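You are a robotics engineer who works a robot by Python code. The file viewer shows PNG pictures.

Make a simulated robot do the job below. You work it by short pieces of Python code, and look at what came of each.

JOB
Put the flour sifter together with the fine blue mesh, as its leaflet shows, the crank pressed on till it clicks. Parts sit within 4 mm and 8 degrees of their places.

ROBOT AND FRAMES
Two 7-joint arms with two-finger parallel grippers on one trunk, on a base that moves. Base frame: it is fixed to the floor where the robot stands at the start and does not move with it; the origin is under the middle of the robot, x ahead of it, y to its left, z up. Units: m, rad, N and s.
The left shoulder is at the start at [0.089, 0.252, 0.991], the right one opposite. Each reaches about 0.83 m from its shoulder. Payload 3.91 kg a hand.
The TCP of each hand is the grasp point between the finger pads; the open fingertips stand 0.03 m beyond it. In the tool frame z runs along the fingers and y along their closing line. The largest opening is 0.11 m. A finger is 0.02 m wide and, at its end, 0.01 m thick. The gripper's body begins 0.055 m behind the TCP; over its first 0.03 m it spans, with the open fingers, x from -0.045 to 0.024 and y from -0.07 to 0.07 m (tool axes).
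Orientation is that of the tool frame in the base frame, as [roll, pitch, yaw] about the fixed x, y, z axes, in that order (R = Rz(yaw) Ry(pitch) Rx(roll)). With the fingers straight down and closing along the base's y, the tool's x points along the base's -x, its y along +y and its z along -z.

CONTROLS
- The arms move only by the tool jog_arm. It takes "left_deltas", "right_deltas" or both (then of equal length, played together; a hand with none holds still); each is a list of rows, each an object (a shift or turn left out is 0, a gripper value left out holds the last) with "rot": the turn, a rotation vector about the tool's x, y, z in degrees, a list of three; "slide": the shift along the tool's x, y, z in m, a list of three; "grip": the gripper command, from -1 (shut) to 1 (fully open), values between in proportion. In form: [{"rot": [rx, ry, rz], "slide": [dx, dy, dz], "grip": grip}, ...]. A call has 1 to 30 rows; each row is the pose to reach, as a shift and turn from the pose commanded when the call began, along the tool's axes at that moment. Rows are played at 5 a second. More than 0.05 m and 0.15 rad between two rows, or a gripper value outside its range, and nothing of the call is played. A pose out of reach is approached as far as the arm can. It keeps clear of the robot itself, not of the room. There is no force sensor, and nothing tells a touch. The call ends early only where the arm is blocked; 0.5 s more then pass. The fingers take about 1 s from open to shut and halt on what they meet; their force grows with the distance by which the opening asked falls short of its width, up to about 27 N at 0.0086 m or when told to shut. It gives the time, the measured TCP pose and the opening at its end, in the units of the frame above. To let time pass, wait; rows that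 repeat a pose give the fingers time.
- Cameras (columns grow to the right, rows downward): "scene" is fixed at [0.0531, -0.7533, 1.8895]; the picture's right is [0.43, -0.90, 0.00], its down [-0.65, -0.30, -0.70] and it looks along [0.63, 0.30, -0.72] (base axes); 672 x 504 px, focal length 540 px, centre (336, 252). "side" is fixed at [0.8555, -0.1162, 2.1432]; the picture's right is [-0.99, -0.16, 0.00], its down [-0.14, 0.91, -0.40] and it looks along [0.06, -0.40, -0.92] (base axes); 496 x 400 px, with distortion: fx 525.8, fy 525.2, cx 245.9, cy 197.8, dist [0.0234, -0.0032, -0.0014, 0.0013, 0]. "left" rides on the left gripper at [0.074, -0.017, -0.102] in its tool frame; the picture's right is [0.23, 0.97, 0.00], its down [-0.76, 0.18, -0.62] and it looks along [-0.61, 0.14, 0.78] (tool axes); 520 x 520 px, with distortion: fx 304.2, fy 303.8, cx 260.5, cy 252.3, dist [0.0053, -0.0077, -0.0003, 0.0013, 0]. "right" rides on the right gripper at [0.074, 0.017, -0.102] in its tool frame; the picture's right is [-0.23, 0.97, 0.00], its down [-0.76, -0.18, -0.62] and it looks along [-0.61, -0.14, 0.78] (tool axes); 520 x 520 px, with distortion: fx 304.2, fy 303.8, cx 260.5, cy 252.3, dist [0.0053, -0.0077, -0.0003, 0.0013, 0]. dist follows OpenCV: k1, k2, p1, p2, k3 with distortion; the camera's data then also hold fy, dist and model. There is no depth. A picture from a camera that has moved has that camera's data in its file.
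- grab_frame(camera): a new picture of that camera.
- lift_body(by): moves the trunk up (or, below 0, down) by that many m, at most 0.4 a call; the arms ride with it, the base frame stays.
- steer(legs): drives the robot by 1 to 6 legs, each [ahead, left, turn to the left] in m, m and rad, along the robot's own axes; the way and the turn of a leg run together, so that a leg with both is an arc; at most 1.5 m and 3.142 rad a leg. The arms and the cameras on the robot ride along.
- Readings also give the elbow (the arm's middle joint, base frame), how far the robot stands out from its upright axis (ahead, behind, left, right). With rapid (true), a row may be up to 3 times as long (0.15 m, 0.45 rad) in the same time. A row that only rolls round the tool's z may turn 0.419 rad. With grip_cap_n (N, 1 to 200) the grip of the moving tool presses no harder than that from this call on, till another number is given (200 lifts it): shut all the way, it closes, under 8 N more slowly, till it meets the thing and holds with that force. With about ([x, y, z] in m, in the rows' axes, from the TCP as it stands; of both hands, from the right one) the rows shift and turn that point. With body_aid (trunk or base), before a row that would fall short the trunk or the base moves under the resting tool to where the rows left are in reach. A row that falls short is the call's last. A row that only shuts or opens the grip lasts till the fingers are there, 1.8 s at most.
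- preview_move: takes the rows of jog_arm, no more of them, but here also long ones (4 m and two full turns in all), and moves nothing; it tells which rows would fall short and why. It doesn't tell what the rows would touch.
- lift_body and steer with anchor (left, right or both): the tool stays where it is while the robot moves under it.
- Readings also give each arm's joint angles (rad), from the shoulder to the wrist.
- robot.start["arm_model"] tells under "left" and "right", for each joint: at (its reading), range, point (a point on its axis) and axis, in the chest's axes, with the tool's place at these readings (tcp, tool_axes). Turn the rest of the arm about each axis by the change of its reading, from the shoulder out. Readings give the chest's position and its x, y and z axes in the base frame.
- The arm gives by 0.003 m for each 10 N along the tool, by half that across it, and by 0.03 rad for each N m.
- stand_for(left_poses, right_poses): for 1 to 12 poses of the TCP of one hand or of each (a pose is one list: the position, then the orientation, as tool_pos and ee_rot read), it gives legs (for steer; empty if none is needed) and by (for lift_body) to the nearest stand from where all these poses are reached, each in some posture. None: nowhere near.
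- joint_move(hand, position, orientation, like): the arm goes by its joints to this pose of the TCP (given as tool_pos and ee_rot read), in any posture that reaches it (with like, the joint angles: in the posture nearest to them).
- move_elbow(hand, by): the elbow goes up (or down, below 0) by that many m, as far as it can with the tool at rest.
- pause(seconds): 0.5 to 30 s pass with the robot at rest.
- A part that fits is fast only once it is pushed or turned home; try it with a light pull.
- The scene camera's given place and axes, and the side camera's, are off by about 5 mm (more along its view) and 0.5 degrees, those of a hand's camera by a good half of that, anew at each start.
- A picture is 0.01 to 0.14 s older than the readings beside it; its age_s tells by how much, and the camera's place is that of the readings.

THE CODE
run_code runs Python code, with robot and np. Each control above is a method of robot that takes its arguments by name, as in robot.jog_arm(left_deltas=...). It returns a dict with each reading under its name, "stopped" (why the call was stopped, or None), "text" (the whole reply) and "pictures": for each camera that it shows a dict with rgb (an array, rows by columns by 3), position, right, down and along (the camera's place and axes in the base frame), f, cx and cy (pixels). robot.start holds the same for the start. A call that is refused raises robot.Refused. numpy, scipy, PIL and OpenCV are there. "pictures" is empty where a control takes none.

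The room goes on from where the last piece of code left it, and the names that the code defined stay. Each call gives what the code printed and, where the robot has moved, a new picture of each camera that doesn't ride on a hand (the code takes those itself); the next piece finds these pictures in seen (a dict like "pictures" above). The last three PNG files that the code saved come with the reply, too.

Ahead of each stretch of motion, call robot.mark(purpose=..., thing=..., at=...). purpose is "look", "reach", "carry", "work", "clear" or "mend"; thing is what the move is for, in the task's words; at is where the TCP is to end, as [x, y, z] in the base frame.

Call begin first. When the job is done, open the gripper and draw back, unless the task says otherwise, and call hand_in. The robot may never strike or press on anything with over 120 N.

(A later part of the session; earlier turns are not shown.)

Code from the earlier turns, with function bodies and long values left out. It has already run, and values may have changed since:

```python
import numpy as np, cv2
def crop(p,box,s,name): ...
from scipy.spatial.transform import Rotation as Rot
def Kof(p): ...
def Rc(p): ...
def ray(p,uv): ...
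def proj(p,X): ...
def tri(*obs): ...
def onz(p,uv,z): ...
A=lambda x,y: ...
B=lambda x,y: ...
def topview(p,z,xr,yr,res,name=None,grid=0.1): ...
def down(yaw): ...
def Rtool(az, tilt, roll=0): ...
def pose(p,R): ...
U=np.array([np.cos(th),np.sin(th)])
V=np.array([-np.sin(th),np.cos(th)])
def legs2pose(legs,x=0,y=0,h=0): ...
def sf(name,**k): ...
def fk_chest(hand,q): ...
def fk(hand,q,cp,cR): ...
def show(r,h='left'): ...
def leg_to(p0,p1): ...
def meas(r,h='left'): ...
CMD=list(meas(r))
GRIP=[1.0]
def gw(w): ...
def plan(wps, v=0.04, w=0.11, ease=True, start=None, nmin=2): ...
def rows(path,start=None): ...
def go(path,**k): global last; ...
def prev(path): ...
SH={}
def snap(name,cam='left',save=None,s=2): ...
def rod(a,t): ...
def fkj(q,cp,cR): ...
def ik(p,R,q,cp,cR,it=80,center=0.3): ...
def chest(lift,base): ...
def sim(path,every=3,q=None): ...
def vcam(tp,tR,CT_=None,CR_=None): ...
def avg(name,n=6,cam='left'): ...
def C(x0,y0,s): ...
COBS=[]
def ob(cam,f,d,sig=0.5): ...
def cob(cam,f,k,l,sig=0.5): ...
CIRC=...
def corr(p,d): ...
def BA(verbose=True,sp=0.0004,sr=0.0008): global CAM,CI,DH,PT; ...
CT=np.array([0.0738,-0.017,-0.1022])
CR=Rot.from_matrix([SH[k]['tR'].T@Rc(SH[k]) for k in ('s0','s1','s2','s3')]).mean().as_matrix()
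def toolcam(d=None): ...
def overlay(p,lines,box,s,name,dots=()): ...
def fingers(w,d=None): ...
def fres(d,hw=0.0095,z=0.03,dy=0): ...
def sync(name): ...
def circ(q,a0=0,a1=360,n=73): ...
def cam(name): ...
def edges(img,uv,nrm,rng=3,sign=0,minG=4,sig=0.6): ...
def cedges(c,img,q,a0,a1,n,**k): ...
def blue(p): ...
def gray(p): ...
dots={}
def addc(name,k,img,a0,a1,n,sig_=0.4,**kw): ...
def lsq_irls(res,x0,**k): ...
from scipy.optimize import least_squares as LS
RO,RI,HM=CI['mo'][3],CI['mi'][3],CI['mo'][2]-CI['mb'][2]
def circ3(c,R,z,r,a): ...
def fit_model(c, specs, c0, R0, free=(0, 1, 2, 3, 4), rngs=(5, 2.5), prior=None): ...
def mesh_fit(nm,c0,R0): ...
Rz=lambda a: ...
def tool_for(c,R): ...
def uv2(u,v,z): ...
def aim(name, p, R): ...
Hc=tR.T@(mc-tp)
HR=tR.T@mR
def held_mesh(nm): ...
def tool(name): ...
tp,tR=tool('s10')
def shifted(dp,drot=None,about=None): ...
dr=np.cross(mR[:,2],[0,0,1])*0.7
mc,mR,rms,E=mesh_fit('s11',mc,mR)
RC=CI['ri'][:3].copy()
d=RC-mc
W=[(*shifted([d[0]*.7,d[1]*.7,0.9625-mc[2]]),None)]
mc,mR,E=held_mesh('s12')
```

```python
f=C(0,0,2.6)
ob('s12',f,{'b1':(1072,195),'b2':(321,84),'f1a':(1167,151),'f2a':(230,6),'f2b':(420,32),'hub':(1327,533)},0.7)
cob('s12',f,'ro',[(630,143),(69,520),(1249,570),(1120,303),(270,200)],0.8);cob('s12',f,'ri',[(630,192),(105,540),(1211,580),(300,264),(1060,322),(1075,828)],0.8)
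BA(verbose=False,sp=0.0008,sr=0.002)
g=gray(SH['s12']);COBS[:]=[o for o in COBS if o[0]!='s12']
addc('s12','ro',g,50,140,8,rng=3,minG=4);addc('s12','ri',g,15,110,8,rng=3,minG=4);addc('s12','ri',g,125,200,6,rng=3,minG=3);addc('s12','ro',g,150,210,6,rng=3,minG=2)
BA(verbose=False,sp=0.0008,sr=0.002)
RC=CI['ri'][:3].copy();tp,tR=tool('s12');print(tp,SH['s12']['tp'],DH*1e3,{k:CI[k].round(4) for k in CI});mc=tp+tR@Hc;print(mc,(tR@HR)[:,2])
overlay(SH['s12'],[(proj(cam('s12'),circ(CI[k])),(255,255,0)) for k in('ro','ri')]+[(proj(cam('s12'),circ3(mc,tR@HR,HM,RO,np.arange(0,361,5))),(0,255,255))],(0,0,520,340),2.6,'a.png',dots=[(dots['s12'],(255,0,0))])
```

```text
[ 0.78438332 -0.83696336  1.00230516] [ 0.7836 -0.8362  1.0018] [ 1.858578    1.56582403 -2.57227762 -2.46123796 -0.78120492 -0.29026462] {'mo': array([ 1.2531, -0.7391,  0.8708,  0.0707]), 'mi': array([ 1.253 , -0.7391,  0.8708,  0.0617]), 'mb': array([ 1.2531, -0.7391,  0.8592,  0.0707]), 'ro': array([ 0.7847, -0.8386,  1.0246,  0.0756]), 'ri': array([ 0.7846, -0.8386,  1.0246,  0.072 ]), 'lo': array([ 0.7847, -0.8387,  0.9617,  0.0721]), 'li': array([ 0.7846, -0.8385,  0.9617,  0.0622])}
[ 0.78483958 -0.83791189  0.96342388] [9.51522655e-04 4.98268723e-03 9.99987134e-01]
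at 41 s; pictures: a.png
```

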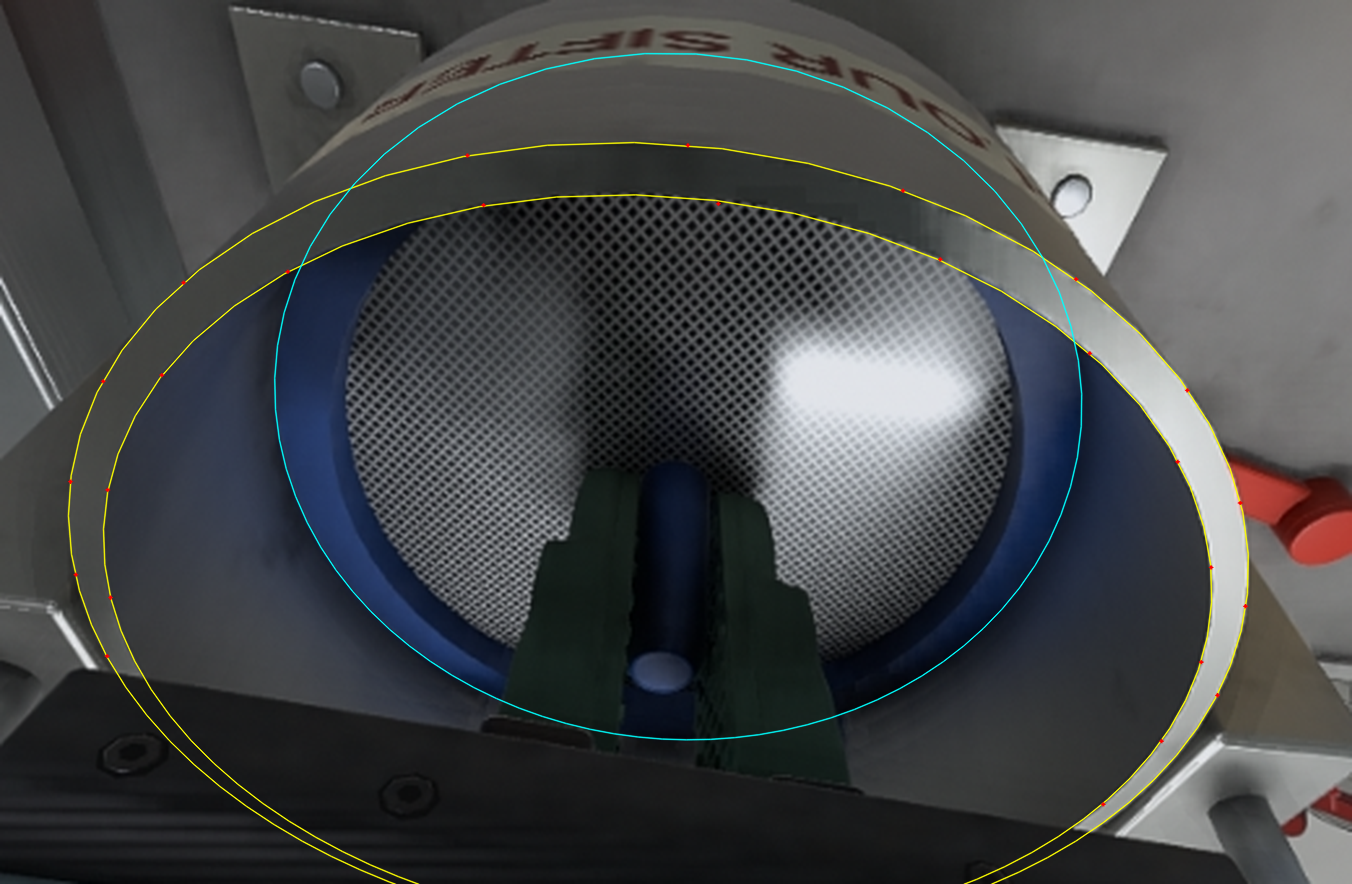

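```python
p,R=shifted([0,-0.0005,-0.002])
robot.mark(purpose='carry',thing='blue mesh',at=p.tolist())
r=go([(p,R,-1.0)])
robot.mark(purpose='clear',thing='blue mesh',at=[0.80,-0.825,1.11])
r=go([(p,R,gw(0.045))])
pa=plan([(p+[0,0,0.055],R,None),(np.array([0.797,-0.828,1.11]),Rtool(-60,5),gw(0.07))],v=0.03);prev(pa)
r=go(pa)
snap('s13');avg('s13',3)
overlay(SH['s13'],[(proj(cam('s13'),circ(CI[k])),(255,255,0)) for k in('ro','ri')],(40,0,500,320),3,'a.png',dots=[(proj(cam('s13'),[PT[k] for k in('pin1','pin2','hub','b1','b2','f1a','p1b')]+[np.r_[RC[:2],1.010]]),(255,0,0))])
```

```text
t 41.0 rows 1 stopped None pos [ 0.7837 -0.8365  1.0017] err mm [-3.   3.4  0.3] rot err [-0.27 -0.29 -0.14] w 0.0131
   q [1.644, 1.449, -1.339, 2.208, -1.778, 1.51, -1.902] elbow [0.9581, -0.5651, 1.1902] chest [0.3795, -0.4756, 1.209]
t 41.8 rows 1 stopped None pos [ 0.7847 -0.8364  0.9998] err mm [-2.   3.5 -1.6] rot err [-0.18 -0.33 -0.07] w 0.0455
   q [1.641, 1.449, -1.34, 2.21, -1.784, 1.504, -1.899] elbow [0.9605, -0.5639, 1.1898] chest [0.3799, -0.476, 1.2089]
every row is in reach
t 43.4 rows 6 stopped None pos [ 0.7945 -0.8249  1.1085] err mm [-2.5  3.1 -1.5] rot err [-0.02 -0.04 -0.42] w 0.0702
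   q [1.918, 1.436, -1.258, 2.129, -1.482, 1.81, -1.93] elbow [0.9585, -0.5683, 1.2091] chest [0.3794, -0.4766, 1.2079]
at 43 s; pictures: scene, side, a.png
```

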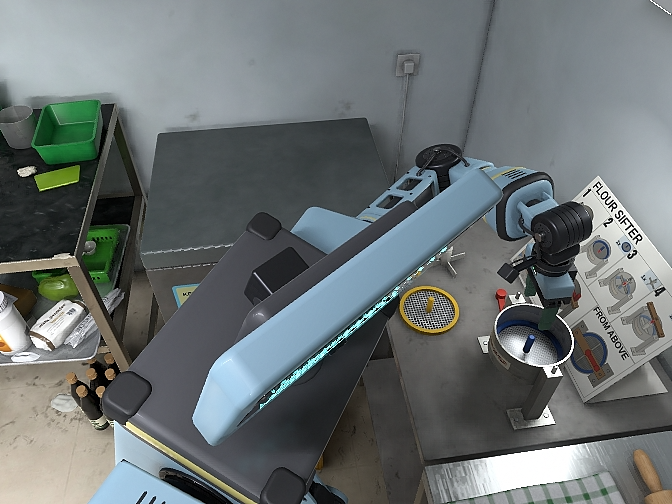

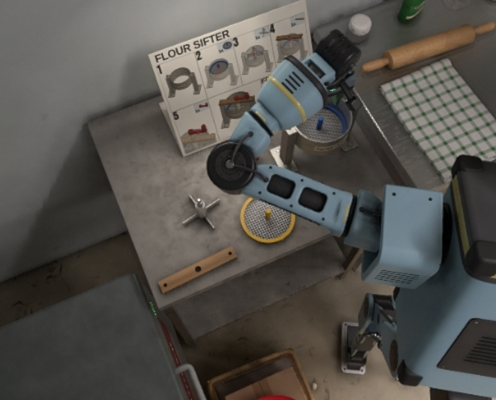

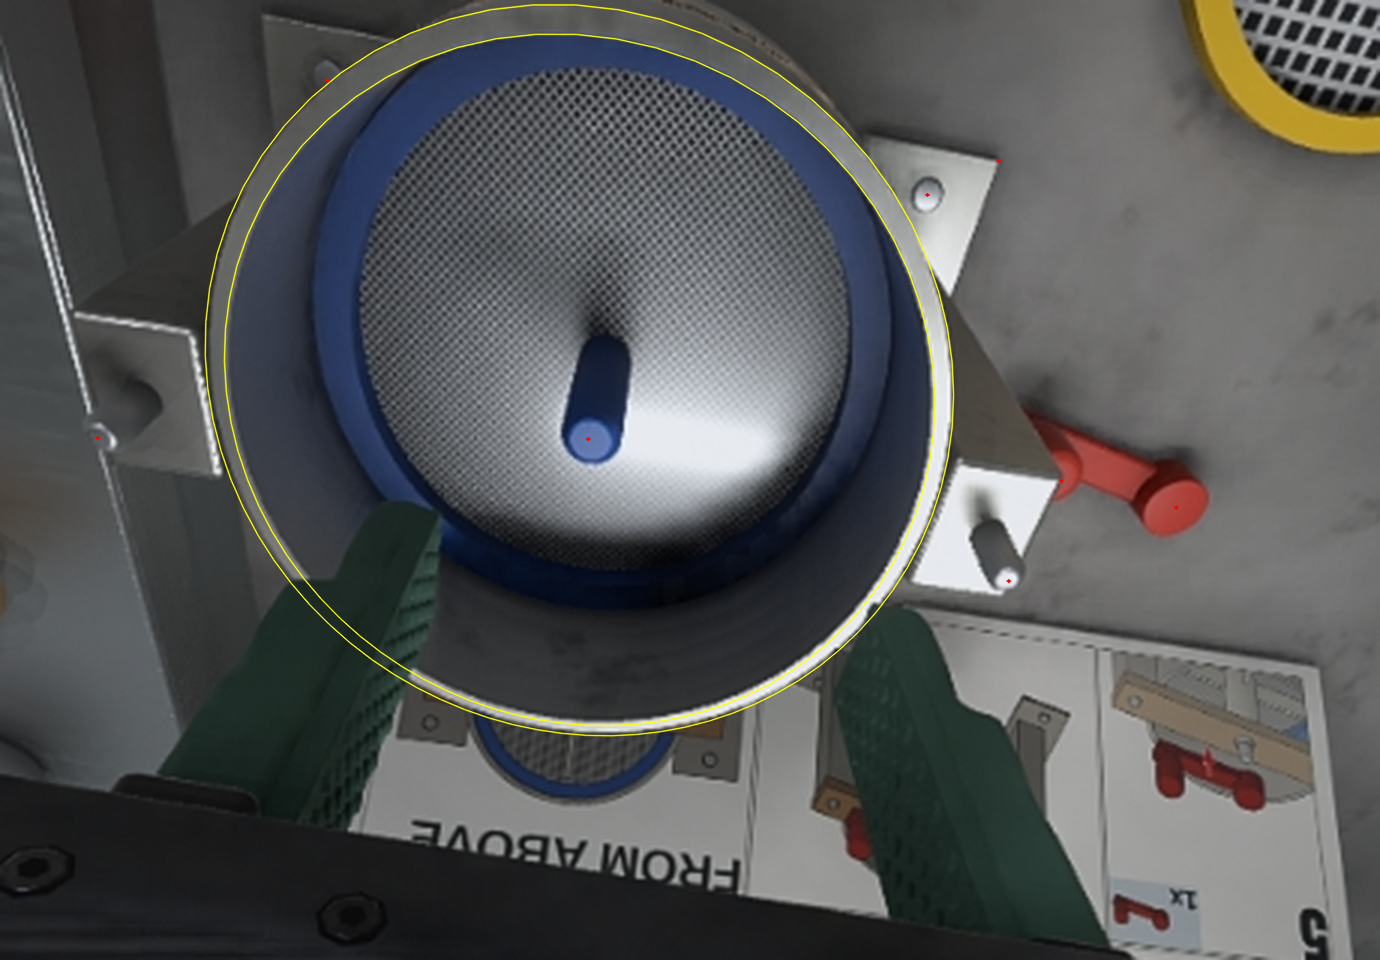

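```python
f=C(40,0,3)
ob('s13',f,{'pin1':(1006,579),'pin2':(99,437),'hub':(1176,505),'b1':(927,194),'f1a':(998,160),'f2a':(261,14),'p1b':(1059,481),'p1a':(959,461)},0.6)
g=gray(SH['s13'])
addc('s13','ro',g,-75,20,7,sign=-1,rng=2.5,minG=10);addc('s13','ri',g,-75,75,10,sign=1,rng=2.5,minG=10);addc('s13','ri',g,100,250,10,sign=1,rng=2.5,minG=5);addc('s13','ro',g,85,195,8,rng=2,minG=4)
BA(verbose=False,sp=0.0008,sr=0.002);RC=CI['ri'][:3].copy()
p=SH['s13'];b=blue(p);L=np.linspace
specs=[(b,HM,RI,np.r_[L(95,265,16)],1),(b,HM,RO,np.r_[L(-130,-75,5),L(70,110,4),L(-20,20,4)],-1),(gray(p),0.048,0.005,L(0,330,12),-1)]
mc,mR,rms,E=fit_model(cam('s13'),specs,np.r_[RC[:2],0.963],Rz(-60),free=(0,1,2),rngs=(3,2));print(mc,rms,RC,(mc-RC)*1e3)
print('peg top',onz(cam('s13'),f(590,440),mc[2]+0.0483))
overlay(SH['s13'],[(proj(cam('s13'),circ3(mc,mR,z,r_,np.arange(0,361,5))),(0,255,255)) for z,r_ in((HM,RO),(HM,RI),(0.048,0.005),(0.0037,0.0066))],(110,0,380,250),4,'a.png',dots=[(E,(255,0,0))])
AG=np.mean([PT['ag%d'%i] for i in(1,2,3,4)],0);print(AG,PT['agtop'])
Ra=Rtool(-45,0);pga=np.array([1.055,-0.598,0.915])
W=[([0.90,-0.74,1.105],Rtool(-52,3),None),(pga+[-0.02,-0.004,0.085],Ra,gw(0.06))]
pa=plan(W);prev(pa+[(pga,Ra,0)]);sim(pa+[(pga,Ra,0)])
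```

```text
[ 0.78516787 -0.83817463  0.96274848] 0.5593229432098187 [ 0.78463439 -0.83854726  1.02437574] [  0.53347795   0.37262924 -61.62725997]
peg top [ 0.78505982 -0.83853854  1.01104848]
[ 1.05481495 -0.59857981  0.87561965] [ 1.05463861 -0.59831692  0.94771407]
every row is in reach
0 [ 0.804 -0.822  1.11 ] [ 1.94  1.46 -1.28  2.12 -1.48  1.81 -1.95] 0.0 elb [ 0.96 -0.56  1.21]
3 [ 0.878 -0.76   1.107] [ 1.88  1.73 -1.23  2.13 -1.45  1.8  -2.1 ] 0.0 elb [ 0.96 -0.47  1.21]
6 [ 0.953 -0.689  1.085] [ 1.68  2.03 -1.19  2.08 -1.42  1.65 -2.35] 0.0 elb [ 0.94 -0.38  1.24]
9 [ 1.018 -0.621  1.023] [ 1.63  2.2  -1.43  1.96 -1.45  1.42 -2.6 ] 0.0 elb [ 0.92 -0.33  1.25]
12 [ 1.055 -0.598  0.915] [ 1.64  2.13 -1.77  1.8  -1.52  1.13 -2.71] 0.0 elb [ 0.93 -0.35  1.24]
at 43 s; pictures: scene, side, a.png
```

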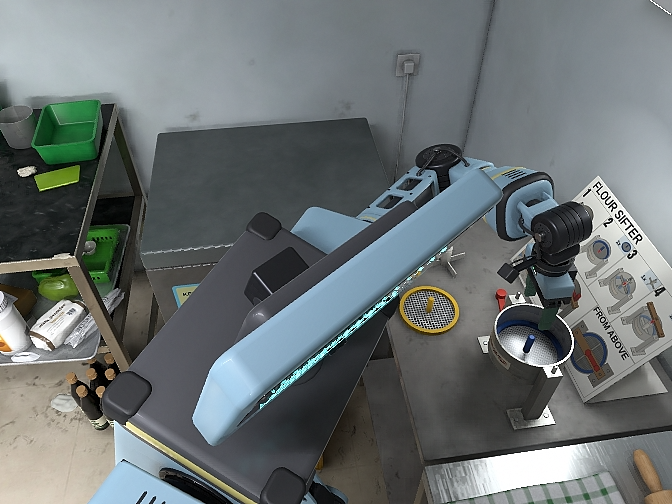

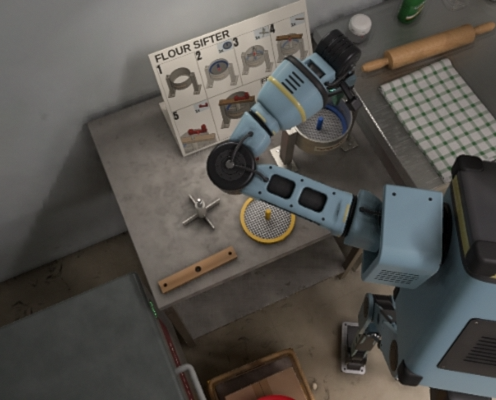

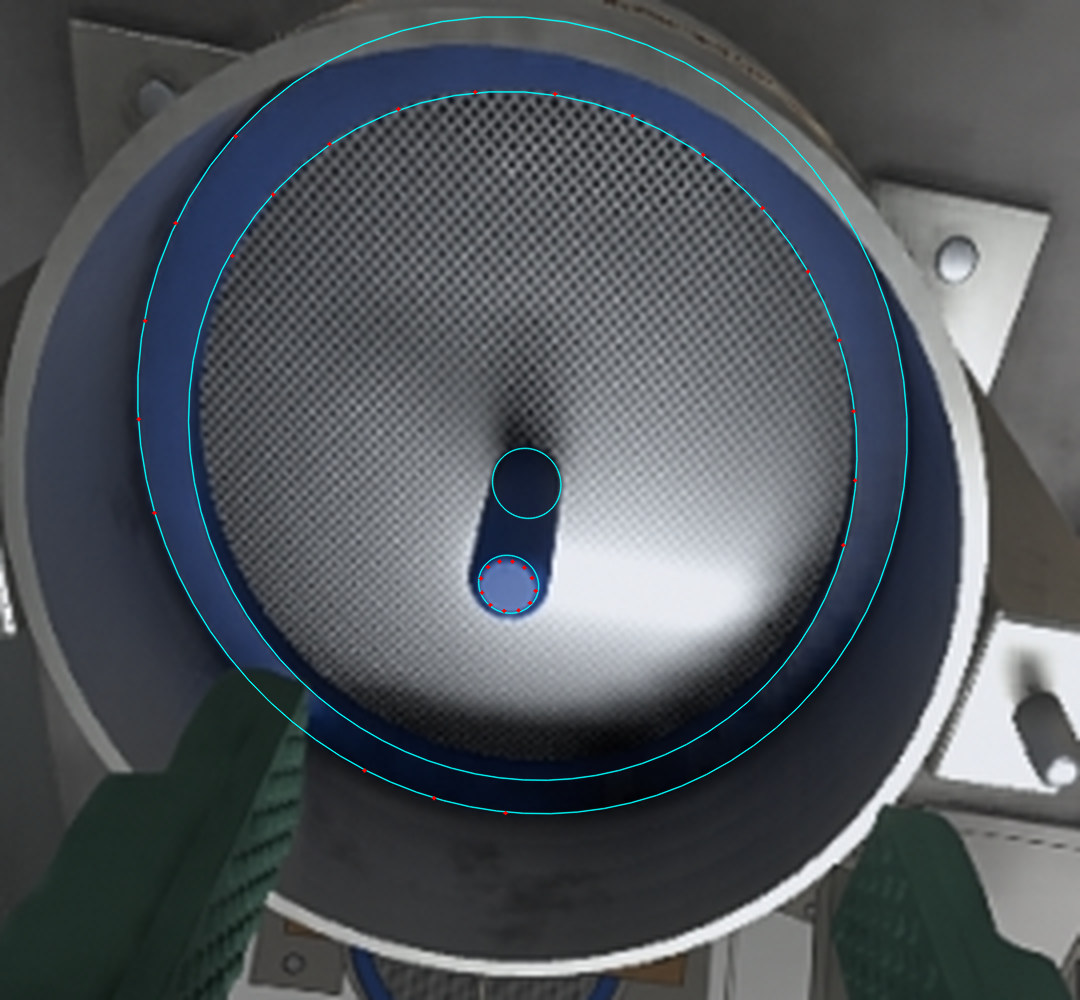

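```python
PEG=np.array([0.7851,-0.8383,0.9627])
robot.mark(purpose='reach',thing='agitator',at=pga.tolist())
r=go(pa)
snap('s14');avg('s14',3);crop(SH['s14'],(0,0,520,520),2,'a.png');crop(SH['s14'],(150,30,400,260),5,'b.png')
```

```text
t 46.3 rows 12 stopped None pos [ 1.034  -0.6003  0.998 ] err mm [-1.   1.7 -2. ] rot err [-0.14 -0.27 -0.35] w 0.0602
   q [1.911, 2.232, -1.599, 1.923, -1.581, 1.534, -2.67] elbow [0.9132, -0.3158, 1.1985] chest [0.3791, -0.478, 1.205]
at 46 s; pictures: scene, side, a.png, b.png
```

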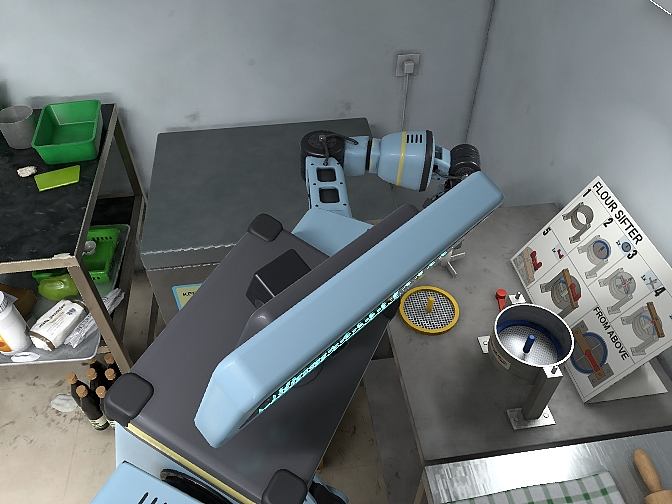

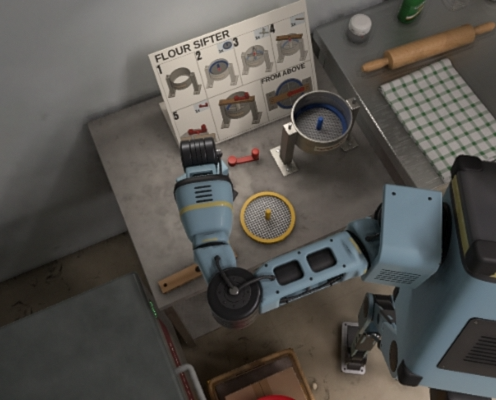

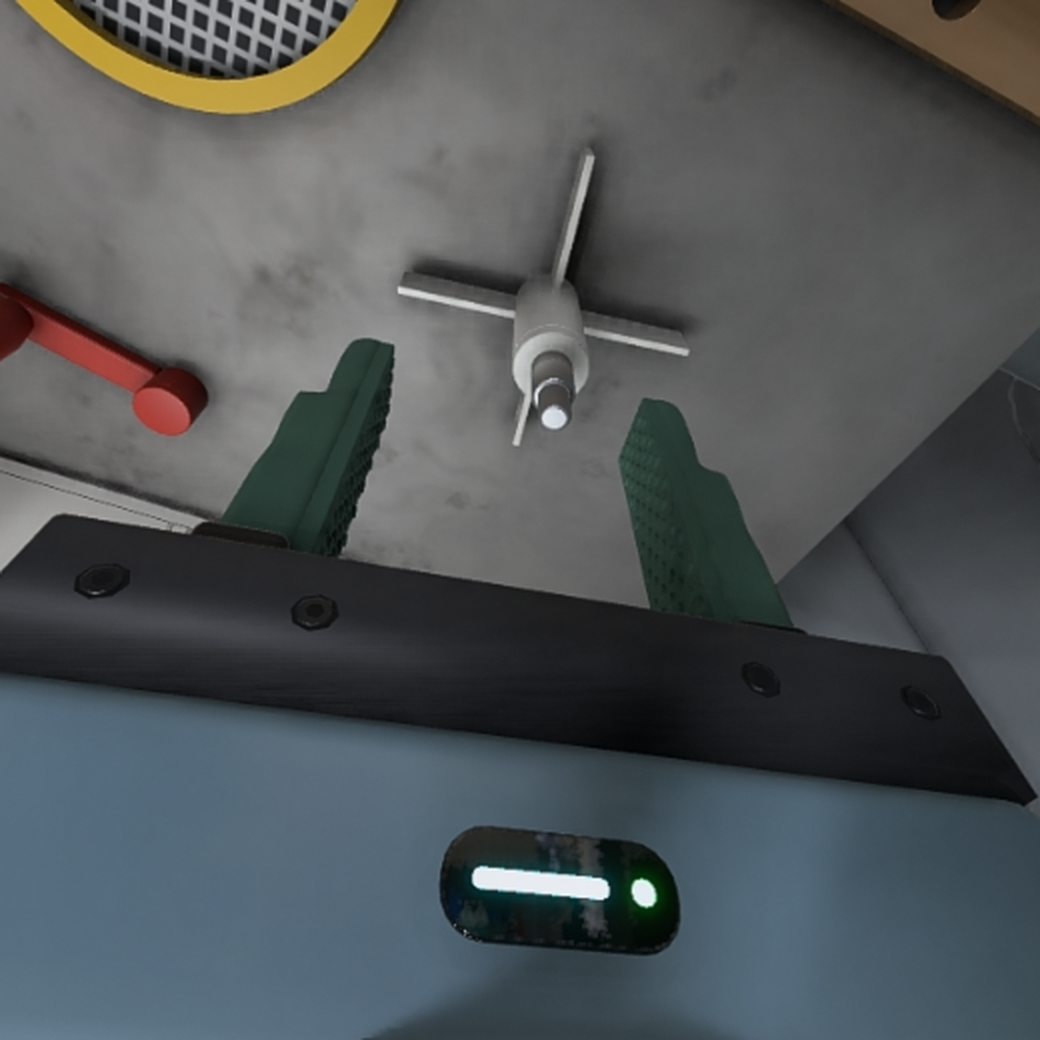

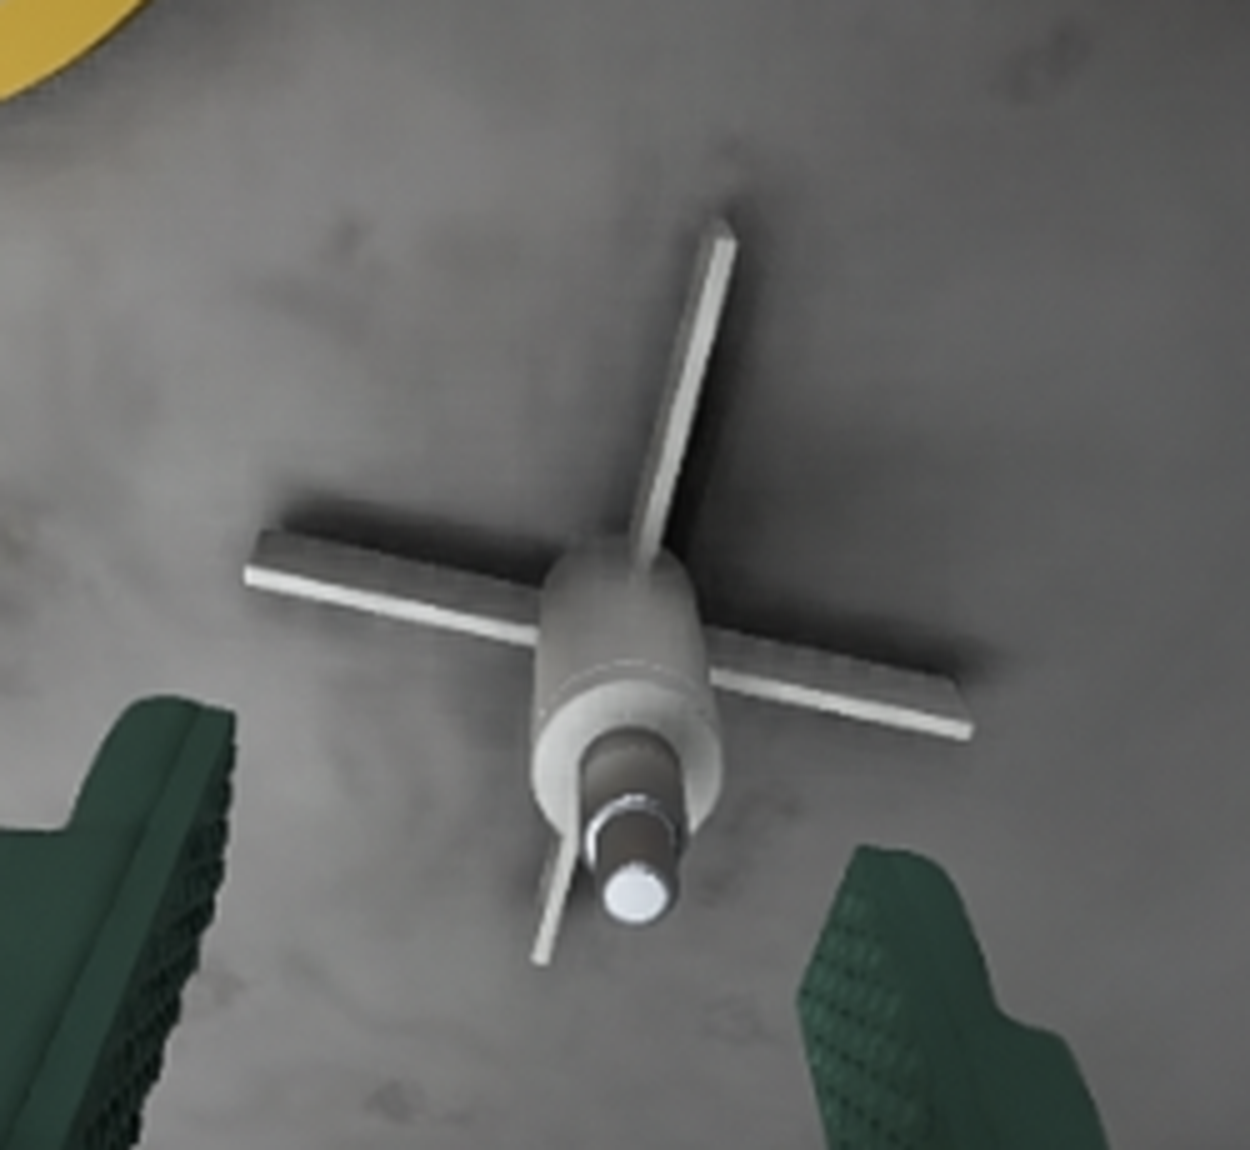

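```python
f=C(150,30,5)
ob('s14',f,{'agtop':(635,895),'ag1':(727,238),'ag4':(245,574),'ag3':(972,730),'ag2':(540,964)},0.4)
ob('s14',C(0,0,2),{'hub':(163,412)},0.6)
cob('s14',f,'ah',[(630,679),(532,765),(722,765),(560,702),(700,708),(555,832),(700,828)])
cob('s2',C(390,20,8),'ah',[(700,674),(575,820),(620,882),(808,745),(620,725)])
CIRC['ah']=('a',[1.055,-0.598,0.915,0.013])
BA(verbose=False,sp=0.0008,sr=0.002)
for k in('agtop','ag1','ag2','ag3','ag4','hub','knob'):print(k,PT[k].round(4))
AG=np.mean([PT['ag%d'%i] for i in(1,2,3,4)],0);print(AG,CI['ah'],tool('s14')[0],SH['s14']['tp'],DH*1e3)
c=cam('s14');ax=(AG[:2]+PT['agtop'][:2])/2
overlay(SH['s14'],[(proj(c,circ([*ax,z,r_])),(0,255,255)) for z,r_ in((0.8595,0.013),(CI['ah'][2],CI['ah'][3]),(CI['ah'][2],0.007),(0.934,0.0065),(PT['agtop'][2],0.004))],(230,110,330,230),9,'a.png')
for a,b in(('ag1','ag2'),('ag4','ag3')):d=PT[b]-PT[a];print(np.linalg.norm(d),np.degrees(np.arctan2(d[1],d[0])))
d=PT['pin1']-PT['pin2'];print(np.linalg.norm(d),np.degrees(np.arctan2(d[1],d[0])),(PT['pin1']+PT['pin2'])/2)
```

```text
agtop [ 1.0543 -0.5988  0.9484]
ag1 [ 1.014  -0.5581  0.8755]
ag2 [ 1.0963 -0.6397  0.8757]
ag3 [ 1.0948 -0.5576  0.877 ]
ag4 [ 1.0146 -0.6399  0.8749]
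hub [ 1.0011 -0.7583  0.8752]
knob [ 0.9408 -0.782   0.8995]
[ 1.05490723 -0.59882641  0.87579776] [ 1.05480709 -0.59895876  0.91554266  0.01303639] [ 1.03533851 -0.60014488  0.99815238] [ 1.034  -0.6003  0.998 ] [ 1.93528609  1.63376976 -2.53618374 -1.98142369 -1.35276063  0.5549053 ]
0.11592958352603827 -44.77843555818958
0.11494115875351163 45.759973735149586
0.1780024668248805 33.133571065247594 [ 0.78468942 -0.83848054  1.04341291]
at 46 s; pictures: a.png
```

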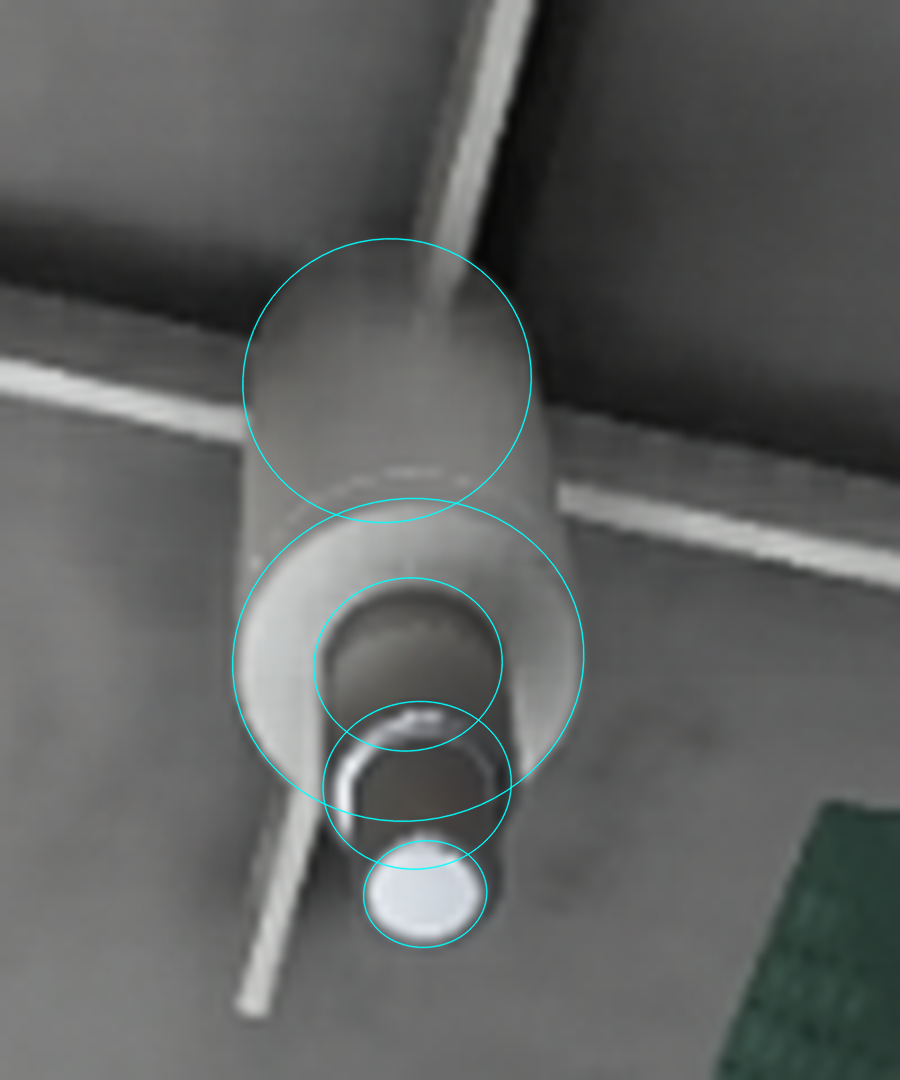

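```python
AX=np.array([1.0547,-0.5988]);ZT_=0.8595
pga=np.r_[AX,0.9115];pc,_=aim('s14',pga,Ra)
robot.mark(purpose='reach',thing='agitator',at=pga.tolist())
pa=plan([(pc+[-0.001,0,0.05],Ra,None),(pc,Ra,None)],v=0.025);pa+=[(pc,Ra,GRIP[0]),(pc,Ra,-1.0),(pc,Ra,-1.0),(pc,Ra,-1.0)]
r=go(pa)
snap('s15');avg('s15',3);print(tool('s15')[0]);crop(SH['s15'],(100,30,420,330),4,'a.png')
```

```text
t 49.0 rows 10 stopped None pos [ 1.0544 -0.599   0.9113] err mm [ 0.   1.7 -2. ] rot err [-0.14 -0.27 -0.35] w 0.0254
   q [1.948, 2.169, -1.878, 1.799, -1.658, 1.299, -2.717] elbow [0.9212, -0.3309, 1.183] chest [0.3798, -0.477, 1.2074]
[ 1.05371635 -0.5989356   0.91168032]
at 49 s; pictures: scene, side, a.png
```

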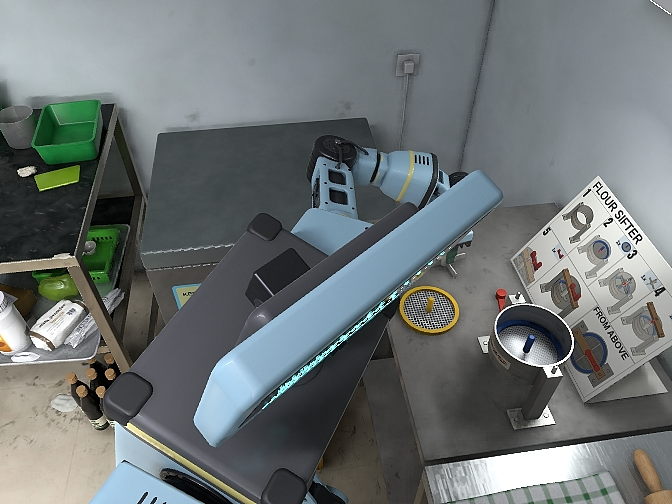

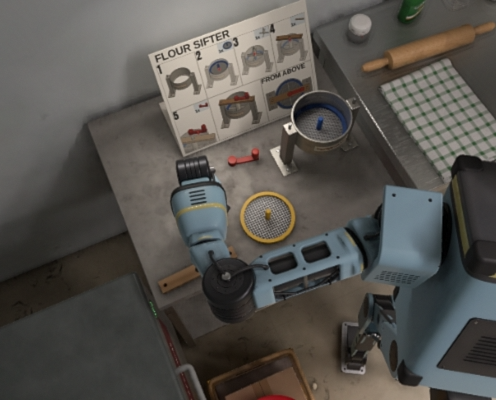

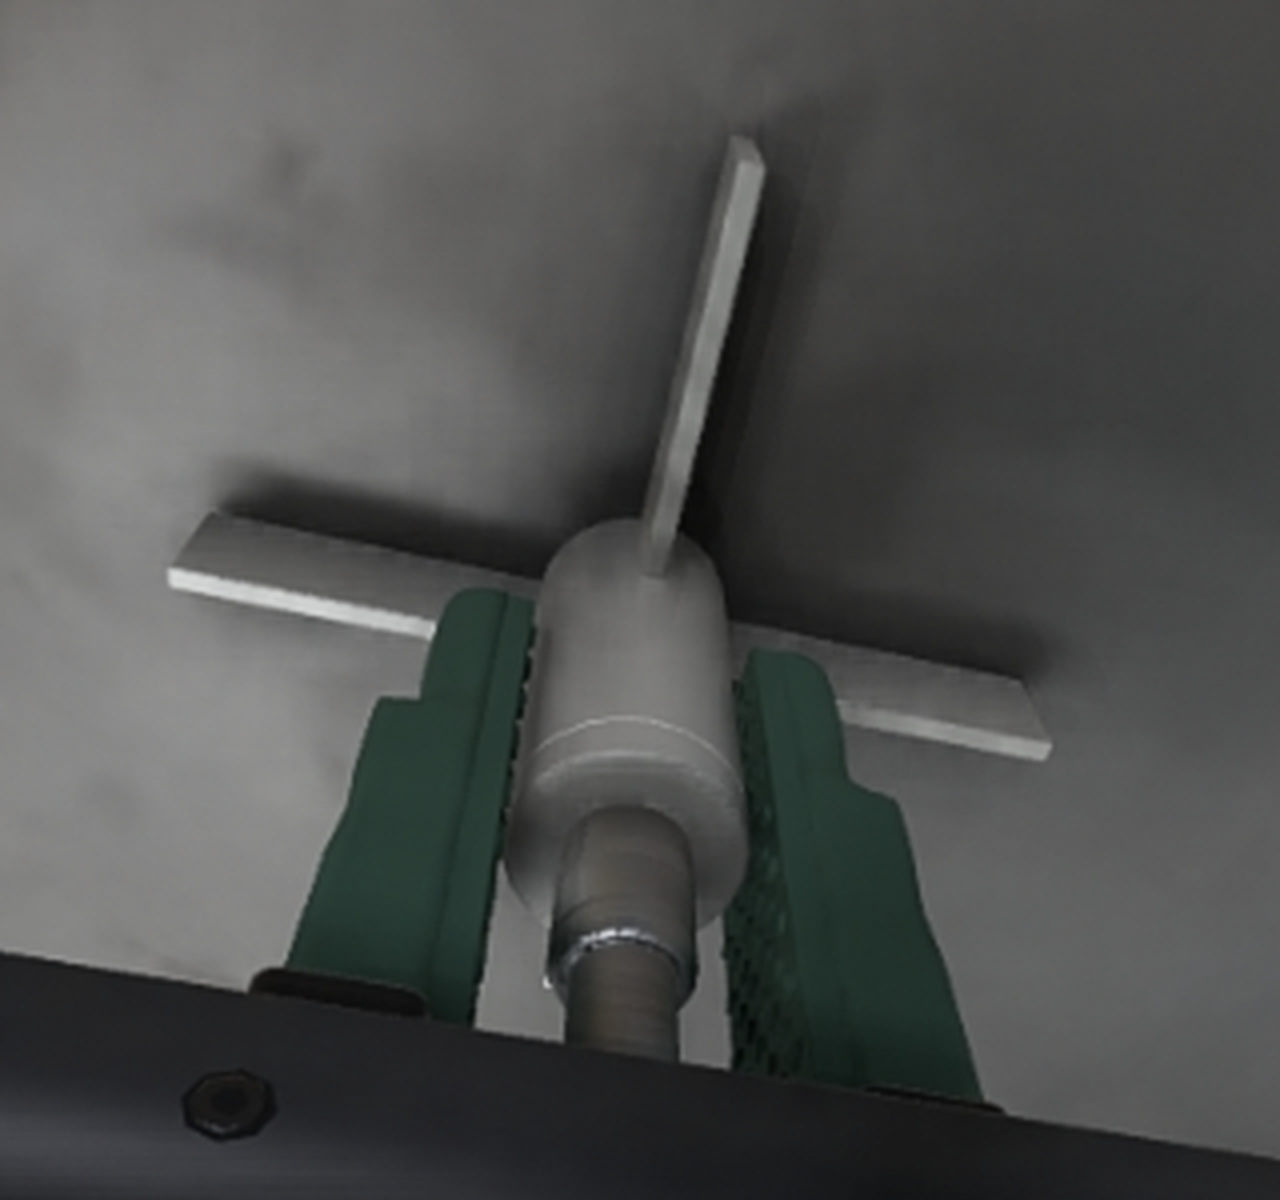

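```python
f=C(100,30,4)
AMod={'ag1':[-0.0578,0,0.0163],'ag4':[0,-0.0578,0.0163],'ag3':[0,0.0578,0.0163]}
def fit_pts(c,mod,uvs,c0,R0,circs=(),free=range(6),prior=None):
    free=list(free)
    def T(y):
        x=np.zeros(6);x[free]=y;return c0+x[:3],Rot.from_rotvec(x[3:]).as_matrix()@R0,x
    def res(y):
        cc,RR,x=T(y);r=list((proj(c,cc+np.array(mod)@RR.T)-np.array(uvs)).ravel()) if len(mod) else []
        for (o,rad),pts in circs:
            L=proj(c,circ3(cc+RR@np.array(o),RR,0,rad,np.arange(0,361,1.0)))
            for q in pts:
                i=np.argmin(np.linalg.norm(L[:-1]-q,axis=1));t=L[i+1]-L[i];r.append((t[0]*(q[1]-L[i][1])-t[1]*(q[0]-L[i][0]))/np.linalg.norm(t))
        if prior is not None:r+=list(0.4*x/np.array(prior))
        return np.array(r)
    s=LS(res,np.zeros(len(free)),x_scale=0.001,diff_step=None);cc,RR,x=T(s.x);return cc,RR,s.fun
def agfit(nm,c0,R0,uv,hub):
    return fit_pts(cam(nm),[AMod[k] for k in('ag1','ag4','ag3')],uv,c0,R0,[(([0,0,0.056],0.013),hub)])
uvA=[f(752,167),f(168,577),f(1049,751)];hubA=[f(630,755),f(504,860),f(748,850),f(720,912),f(530,905)]
ac,aR,rr=agfit('s15',np.r_[AX,ZT_],Rz(-44.5),uvA,hubA);print(ac,aR[:,2],np.degrees(np.arctan2(aR[1,0],aR[0,0])),rr.round(1))
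ac,aR,rr=fit_pts(cam('s15'),[AMod[k] for k in('ag1','ag4','ag3')],uvA,np.r_[AX,ZT_],Rz(-44.5),[(([0,0,0.056],0.013),hubA)],free=(0,1,2,5));print(ac,aR[:,2],np.degrees(np.arctan2(aR[1,0],aR[0,0])),rr.round(1))
tp,tR=tool('s15');Hc=tR.T@(ac-tp);HR=tR.T@aR;print(Hc,HR.round(3))
YB=33.13
W=[(*tool_for(ac+[-0.003,0,0.05],Rz(-44.5)),None),(*tool_for(uv2(1.10,0.44,1.035),Rz(-48)),None),(*tool_for(uv2(1.12,0.33,1.068),Rz(-53)),None),(*tool_for(uv2(1.131,0.205,1.062),Rz(YB-90)),None),(*tool_for(PEG+[0.001,-0.001,0.064],Rz(YB-90)),None)]
pa=plan(W,v=0.032);print(len(pa));prev(pa);sim(pa)
for p,R,g in pa: c=p+R@Hc;print(round(c[:2]@U,3),round(c[:2]@V,3),round(c[2],3),end=' | ')
```

```text
[ 1.0535436  -0.59858748  0.85921733] [ 0.01286616 -0.00938373  0.9998732 ] -44.83575705759264 [ 0.1 -0.1  0.9 -0.1 -0.7 -0.5 -0.6 -0.5 -0.6 -0.6 -1.2]
[ 1.05383583 -0.59881915  0.85958856] [0. 0. 1.] -44.84847549233115 [-0.1 -0.   0.7  0.3 -0.6  0.2 -1.5 -0.5 -0.8 -0.6 -1.2]
[0.00033341 0.00015339 0.05209074] [[-1.     0.009 -0.006]
 [ 0.009  1.     0.   ]
 [ 0.006  0.    -1.   ]]
20
every row is in reach
0 [ 1.054 -0.6    0.921] [ 1.9   2.16 -1.84  1.8  -1.63  1.3  -2.71] 0.0 elb [ 0.92 -0.33  1.2 ]
3 [ 1.044 -0.603  0.989] [ 1.77  2.21 -1.59  1.88 -1.53  1.41 -2.69] 0.0 elb [ 0.92 -0.32  1.22]
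6 [ 1.004 -0.643  1.06 ] [ 1.67  2.15 -1.31  1.98 -1.43  1.56 -2.55] 0.0 elb [ 0.93 -0.34  1.25]
9 [ 0.954 -0.693  1.101] [ 1.52  2.04 -1.05  2.04 -1.34  1.64 -2.39] 0.0 elb [ 0.94 -0.38  1.26]
12 [ 0.894 -0.751  1.12 ] [ 1.31  1.84 -0.73  2.06 -1.32  1.71 -2.2 ] 0.0 elb [ 0.96 -0.45  1.26]
15 [ 0.822 -0.808  1.117] [ 1.33  1.45 -0.6   2.07 -1.44  1.95 -1.95] 0.0 elb [ 0.96 -0.56  1.19]
18 [ 0.787 -0.838  1.086] [ 1.62  1.36 -1.    2.06 -1.5   1.85 -1.88] 0.0 elb [ 0.95 -0.59  1.19]
19 [ 0.786 -0.839  1.079] [ 1.66  1.36 -1.07  2.06 -1.5   1.82 -1.88] 0.0 elb [ 0.95 -0.59  1.19]
1.084 0.544 0.869 | 1.083 0.544 0.887 | 1.081 0.542 0.912 | 1.081 0.534 0.937 | 1.083 0.52 0.963 | 1.087 0.501 0.987 | 1.092 0.479 1.008 | 1.097 0.456 1.025 | 1.101 0.434 1.038 | 1.106 0.41 1.049 | 1.111 0.383 1.059 | 1.116 0.355 1.066 | 1.12 0.327 1.068 | 1.123 0.297 1.068 | 1.126 0.265 1.067 | 1.128 0.236 1.065 | 1.13 0.212 1.063 | 1.132 0.197 1.053 | 1.134 0.19 1.034 | 1.134 0.188 1.027 |
at 49 s; pictures: scene, side
```

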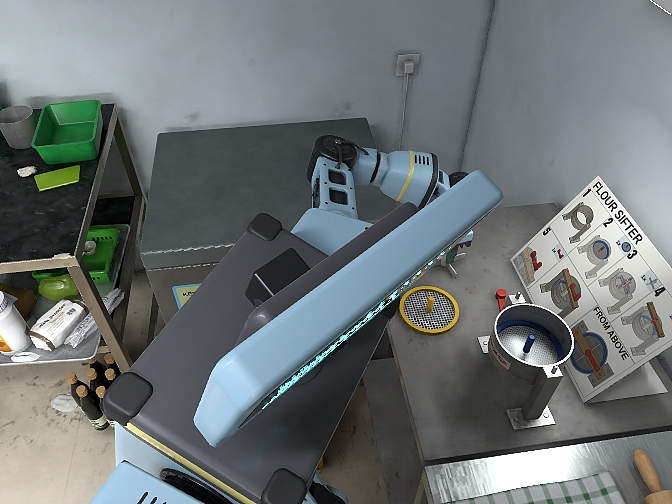

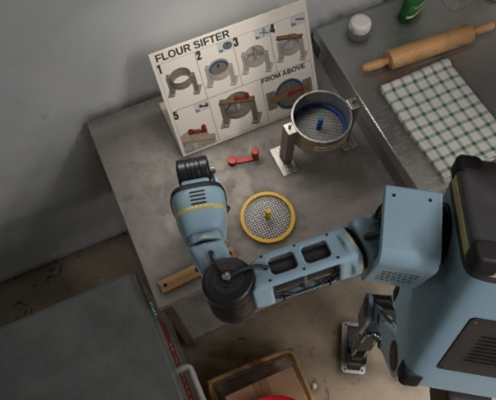

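```python
robot.mark(purpose='carry',thing='agitator',at=tool_for(PEG+[0,0,0.0037],Rz(YB-90))[0].tolist())
r=go(pa)
snap('s16');avg('s16',3);print(tool('s16')[0])
overlay(SH['s16'],[(proj(cam('s16'),circ(CI[k])),(255,255,0)) for k in('ro','ri')],(40,0,500,320),3,'a.png',dots=[(proj(cam('s16'),[PT[k] for k in('pin1','pin2','hub','b1','b2','f1a','p1b')]),(255,0,0)),(uvA,(0,255,0))])
```

```text
t 53.6 rows 20 stopped None pos [ 0.7825 -0.8361  1.0749] err mm [-3.5  3.3 -3.9] rot err [ 0.06 -0.05 -0.21] w 0.0254
   q [1.737, 1.372, -1.185, 2.07, -1.497, 1.782, -1.878] elbow [0.9517, -0.5883, 1.1964] chest [0.38, -0.4751, 1.2092]
[ 0.782858   -0.83723533  1.07647124]
at 54 s; pictures: scene, side, a.png
```

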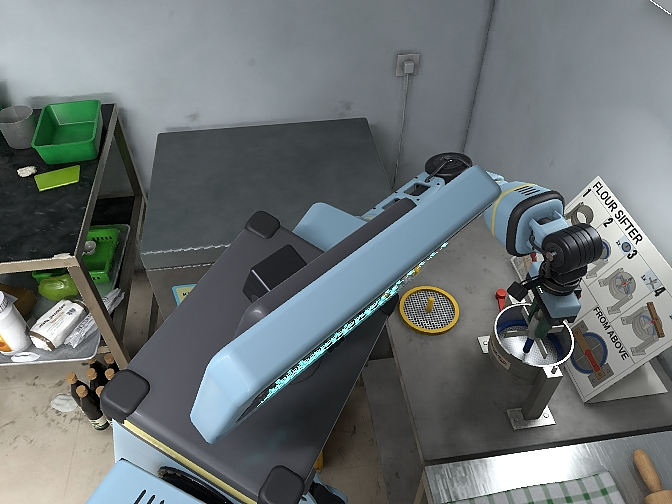

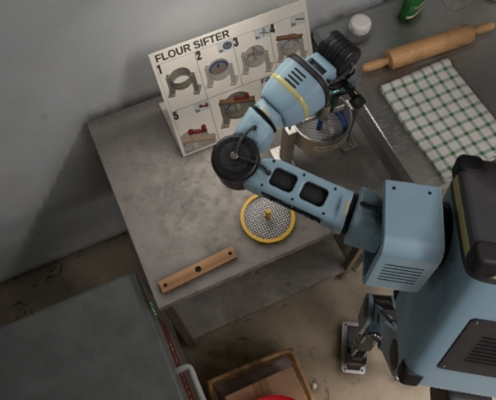

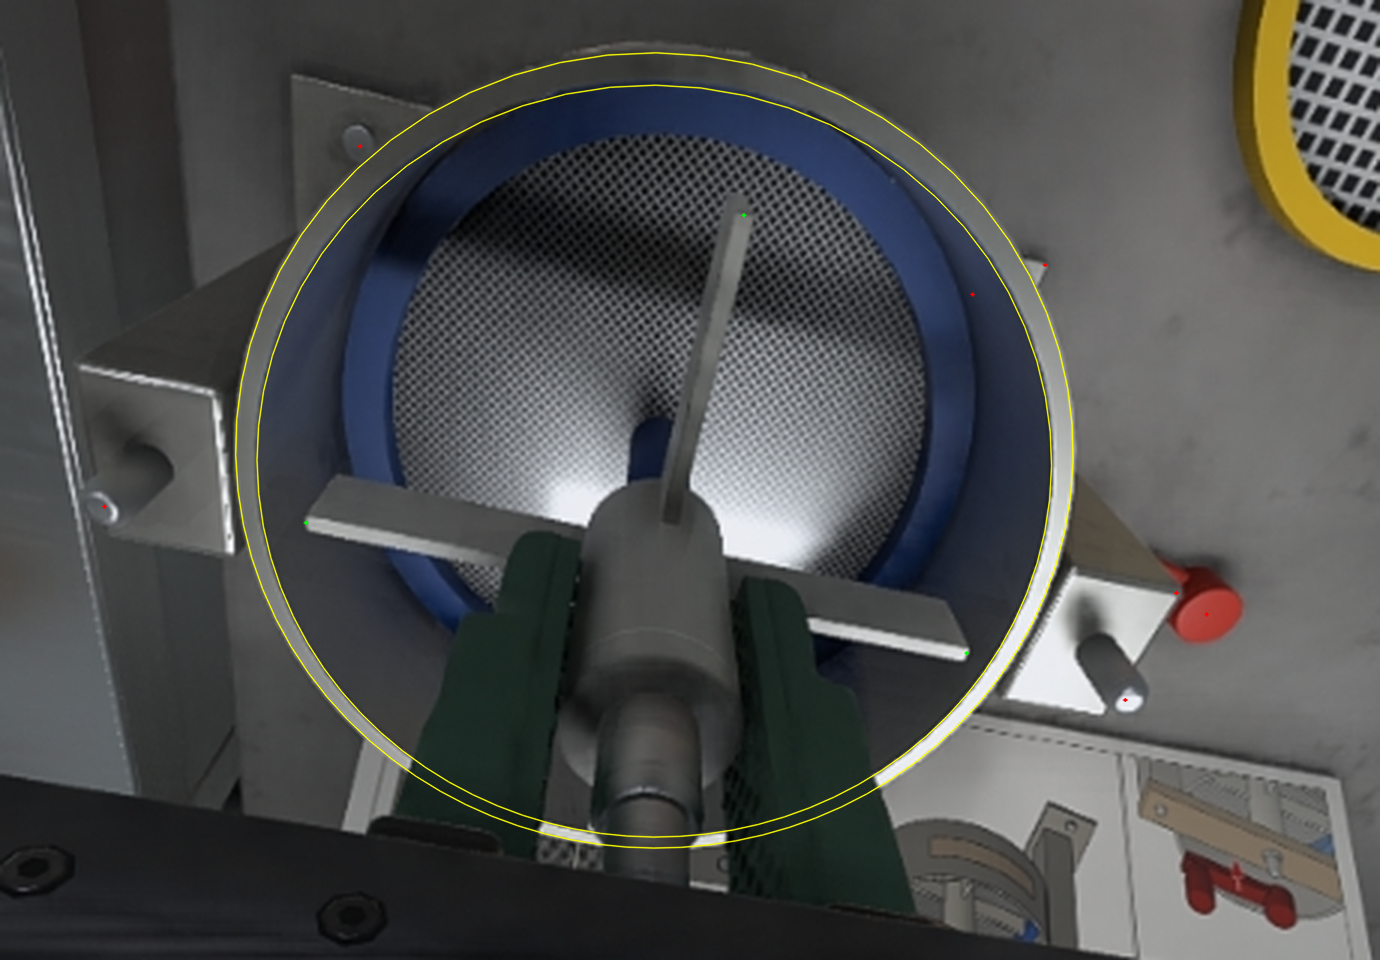

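```python
f=C(40,0,3)
ob('s16',f,{'pin1':(1129,700),'pin2':(103,506),'hub':(1208,614),'b2':(358,141),'f1a':(1047,263),'f2a':(292,73),'p1b':(1179,593),'p1a':(1074,568)},0.6)
g=gray(SH['s16'])
addc('s16','ro',g,-20,15,4,sign=-1,rng=2.5,minG=10);addc('s16','ri',g,-20,100,10,sign=1,rng=2.5,minG=8);addc('s16','ri',g,110,255,12,sign=1,rng=2.5,minG=4);addc('s16','ro',g,45,110,6,rng=2,minG=4)
BA(verbose=False,sp=0.0008,sr=0.002);RC=CI['ri'][:3].copy();print(RC,DH*1e3)
p=SH['s16'];b=blue(p)
specs=[(b,HM,RI,np.r_[L(85,275,20)],1),(b,0.0037,0.0069,L(140,215,5),-1)]
mc,mR,rms,E=fit_model(cam('s16'),specs,PEG,Rz(-57),free=(0,1,2),rngs=(3,2));print('mesh',mc,rms)
mc2,mR,rms,E=fit_model(cam('s16'),specs,PEG,Rz(-57),free=(0,1),rngs=(3,2));print('mesh',mc2,rms)
tp,tR=tool('s16');ac=tp+tR@Hc;aR=tR@HR;print(tp,SH['s16']['tp'],'agit',ac,aR[:,2],np.degrees(np.arctan2(aR[1,0],aR[0,0])))
ac2,aR2,rr=fit_pts(cam('s16'),[AMod[k] for k in('ag1','ag4','ag3')],uvA,ac,aR,[(([0,0,0.056],0.0133),hubA)],prior=[.01,.01,.01,.005,.005,.1]);print(ac2,aR2[:,2],rr.round(1))
overlay(SH['s16'],[(proj(cam('s16'),circ3(mc,mR,z,r_,np.arange(0,361,5))),(0,255,255)) for z,r_ in((HM,RI),(0.048,0.005),(0.0037,0.0069))]+[(proj(cam('s16'),circ3(ac,aR,z,r_,np.arange(0,361,5))),(255,255,0)) for z,r_ in((0,0.0133),(0.056,0.0133))],(150,30,380,290),4.5,'a.png',dots=[(E,(255,0,0))])
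```

```text
[ 0.78464097 -0.83851409  1.0246581 ] [ 1.95694045  1.63405566 -2.52634934 -1.99532946 -1.49099956  0.55450352]
mesh [ 0.78541934 -0.83808419  0.96163927] 0.41800888654896895
mesh [ 0.78519889 -0.83815035  0.9627    ] 0.41925783238362924
[ 0.78304657 -0.83747103  1.07594358] [ 0.7825 -0.8361  1.0749] agit [ 0.78329841 -0.83737602  1.02385225] [-2.11998538e-03 -1.24510884e-04  9.99997745e-01] -57.06442856071882
[ 0.78322469 -0.83727067  1.0232664 ] [ 0.00548697 -0.00871339  0.99994698] [-0.   0.1  1.1 -0.  -0.9 -0.4 -1.7 -1.1 -1.3 -1.  -1.6 -0.   0.  -0.
  0.7  0.6  0. ]
at 54 s; pictures: a.png
```

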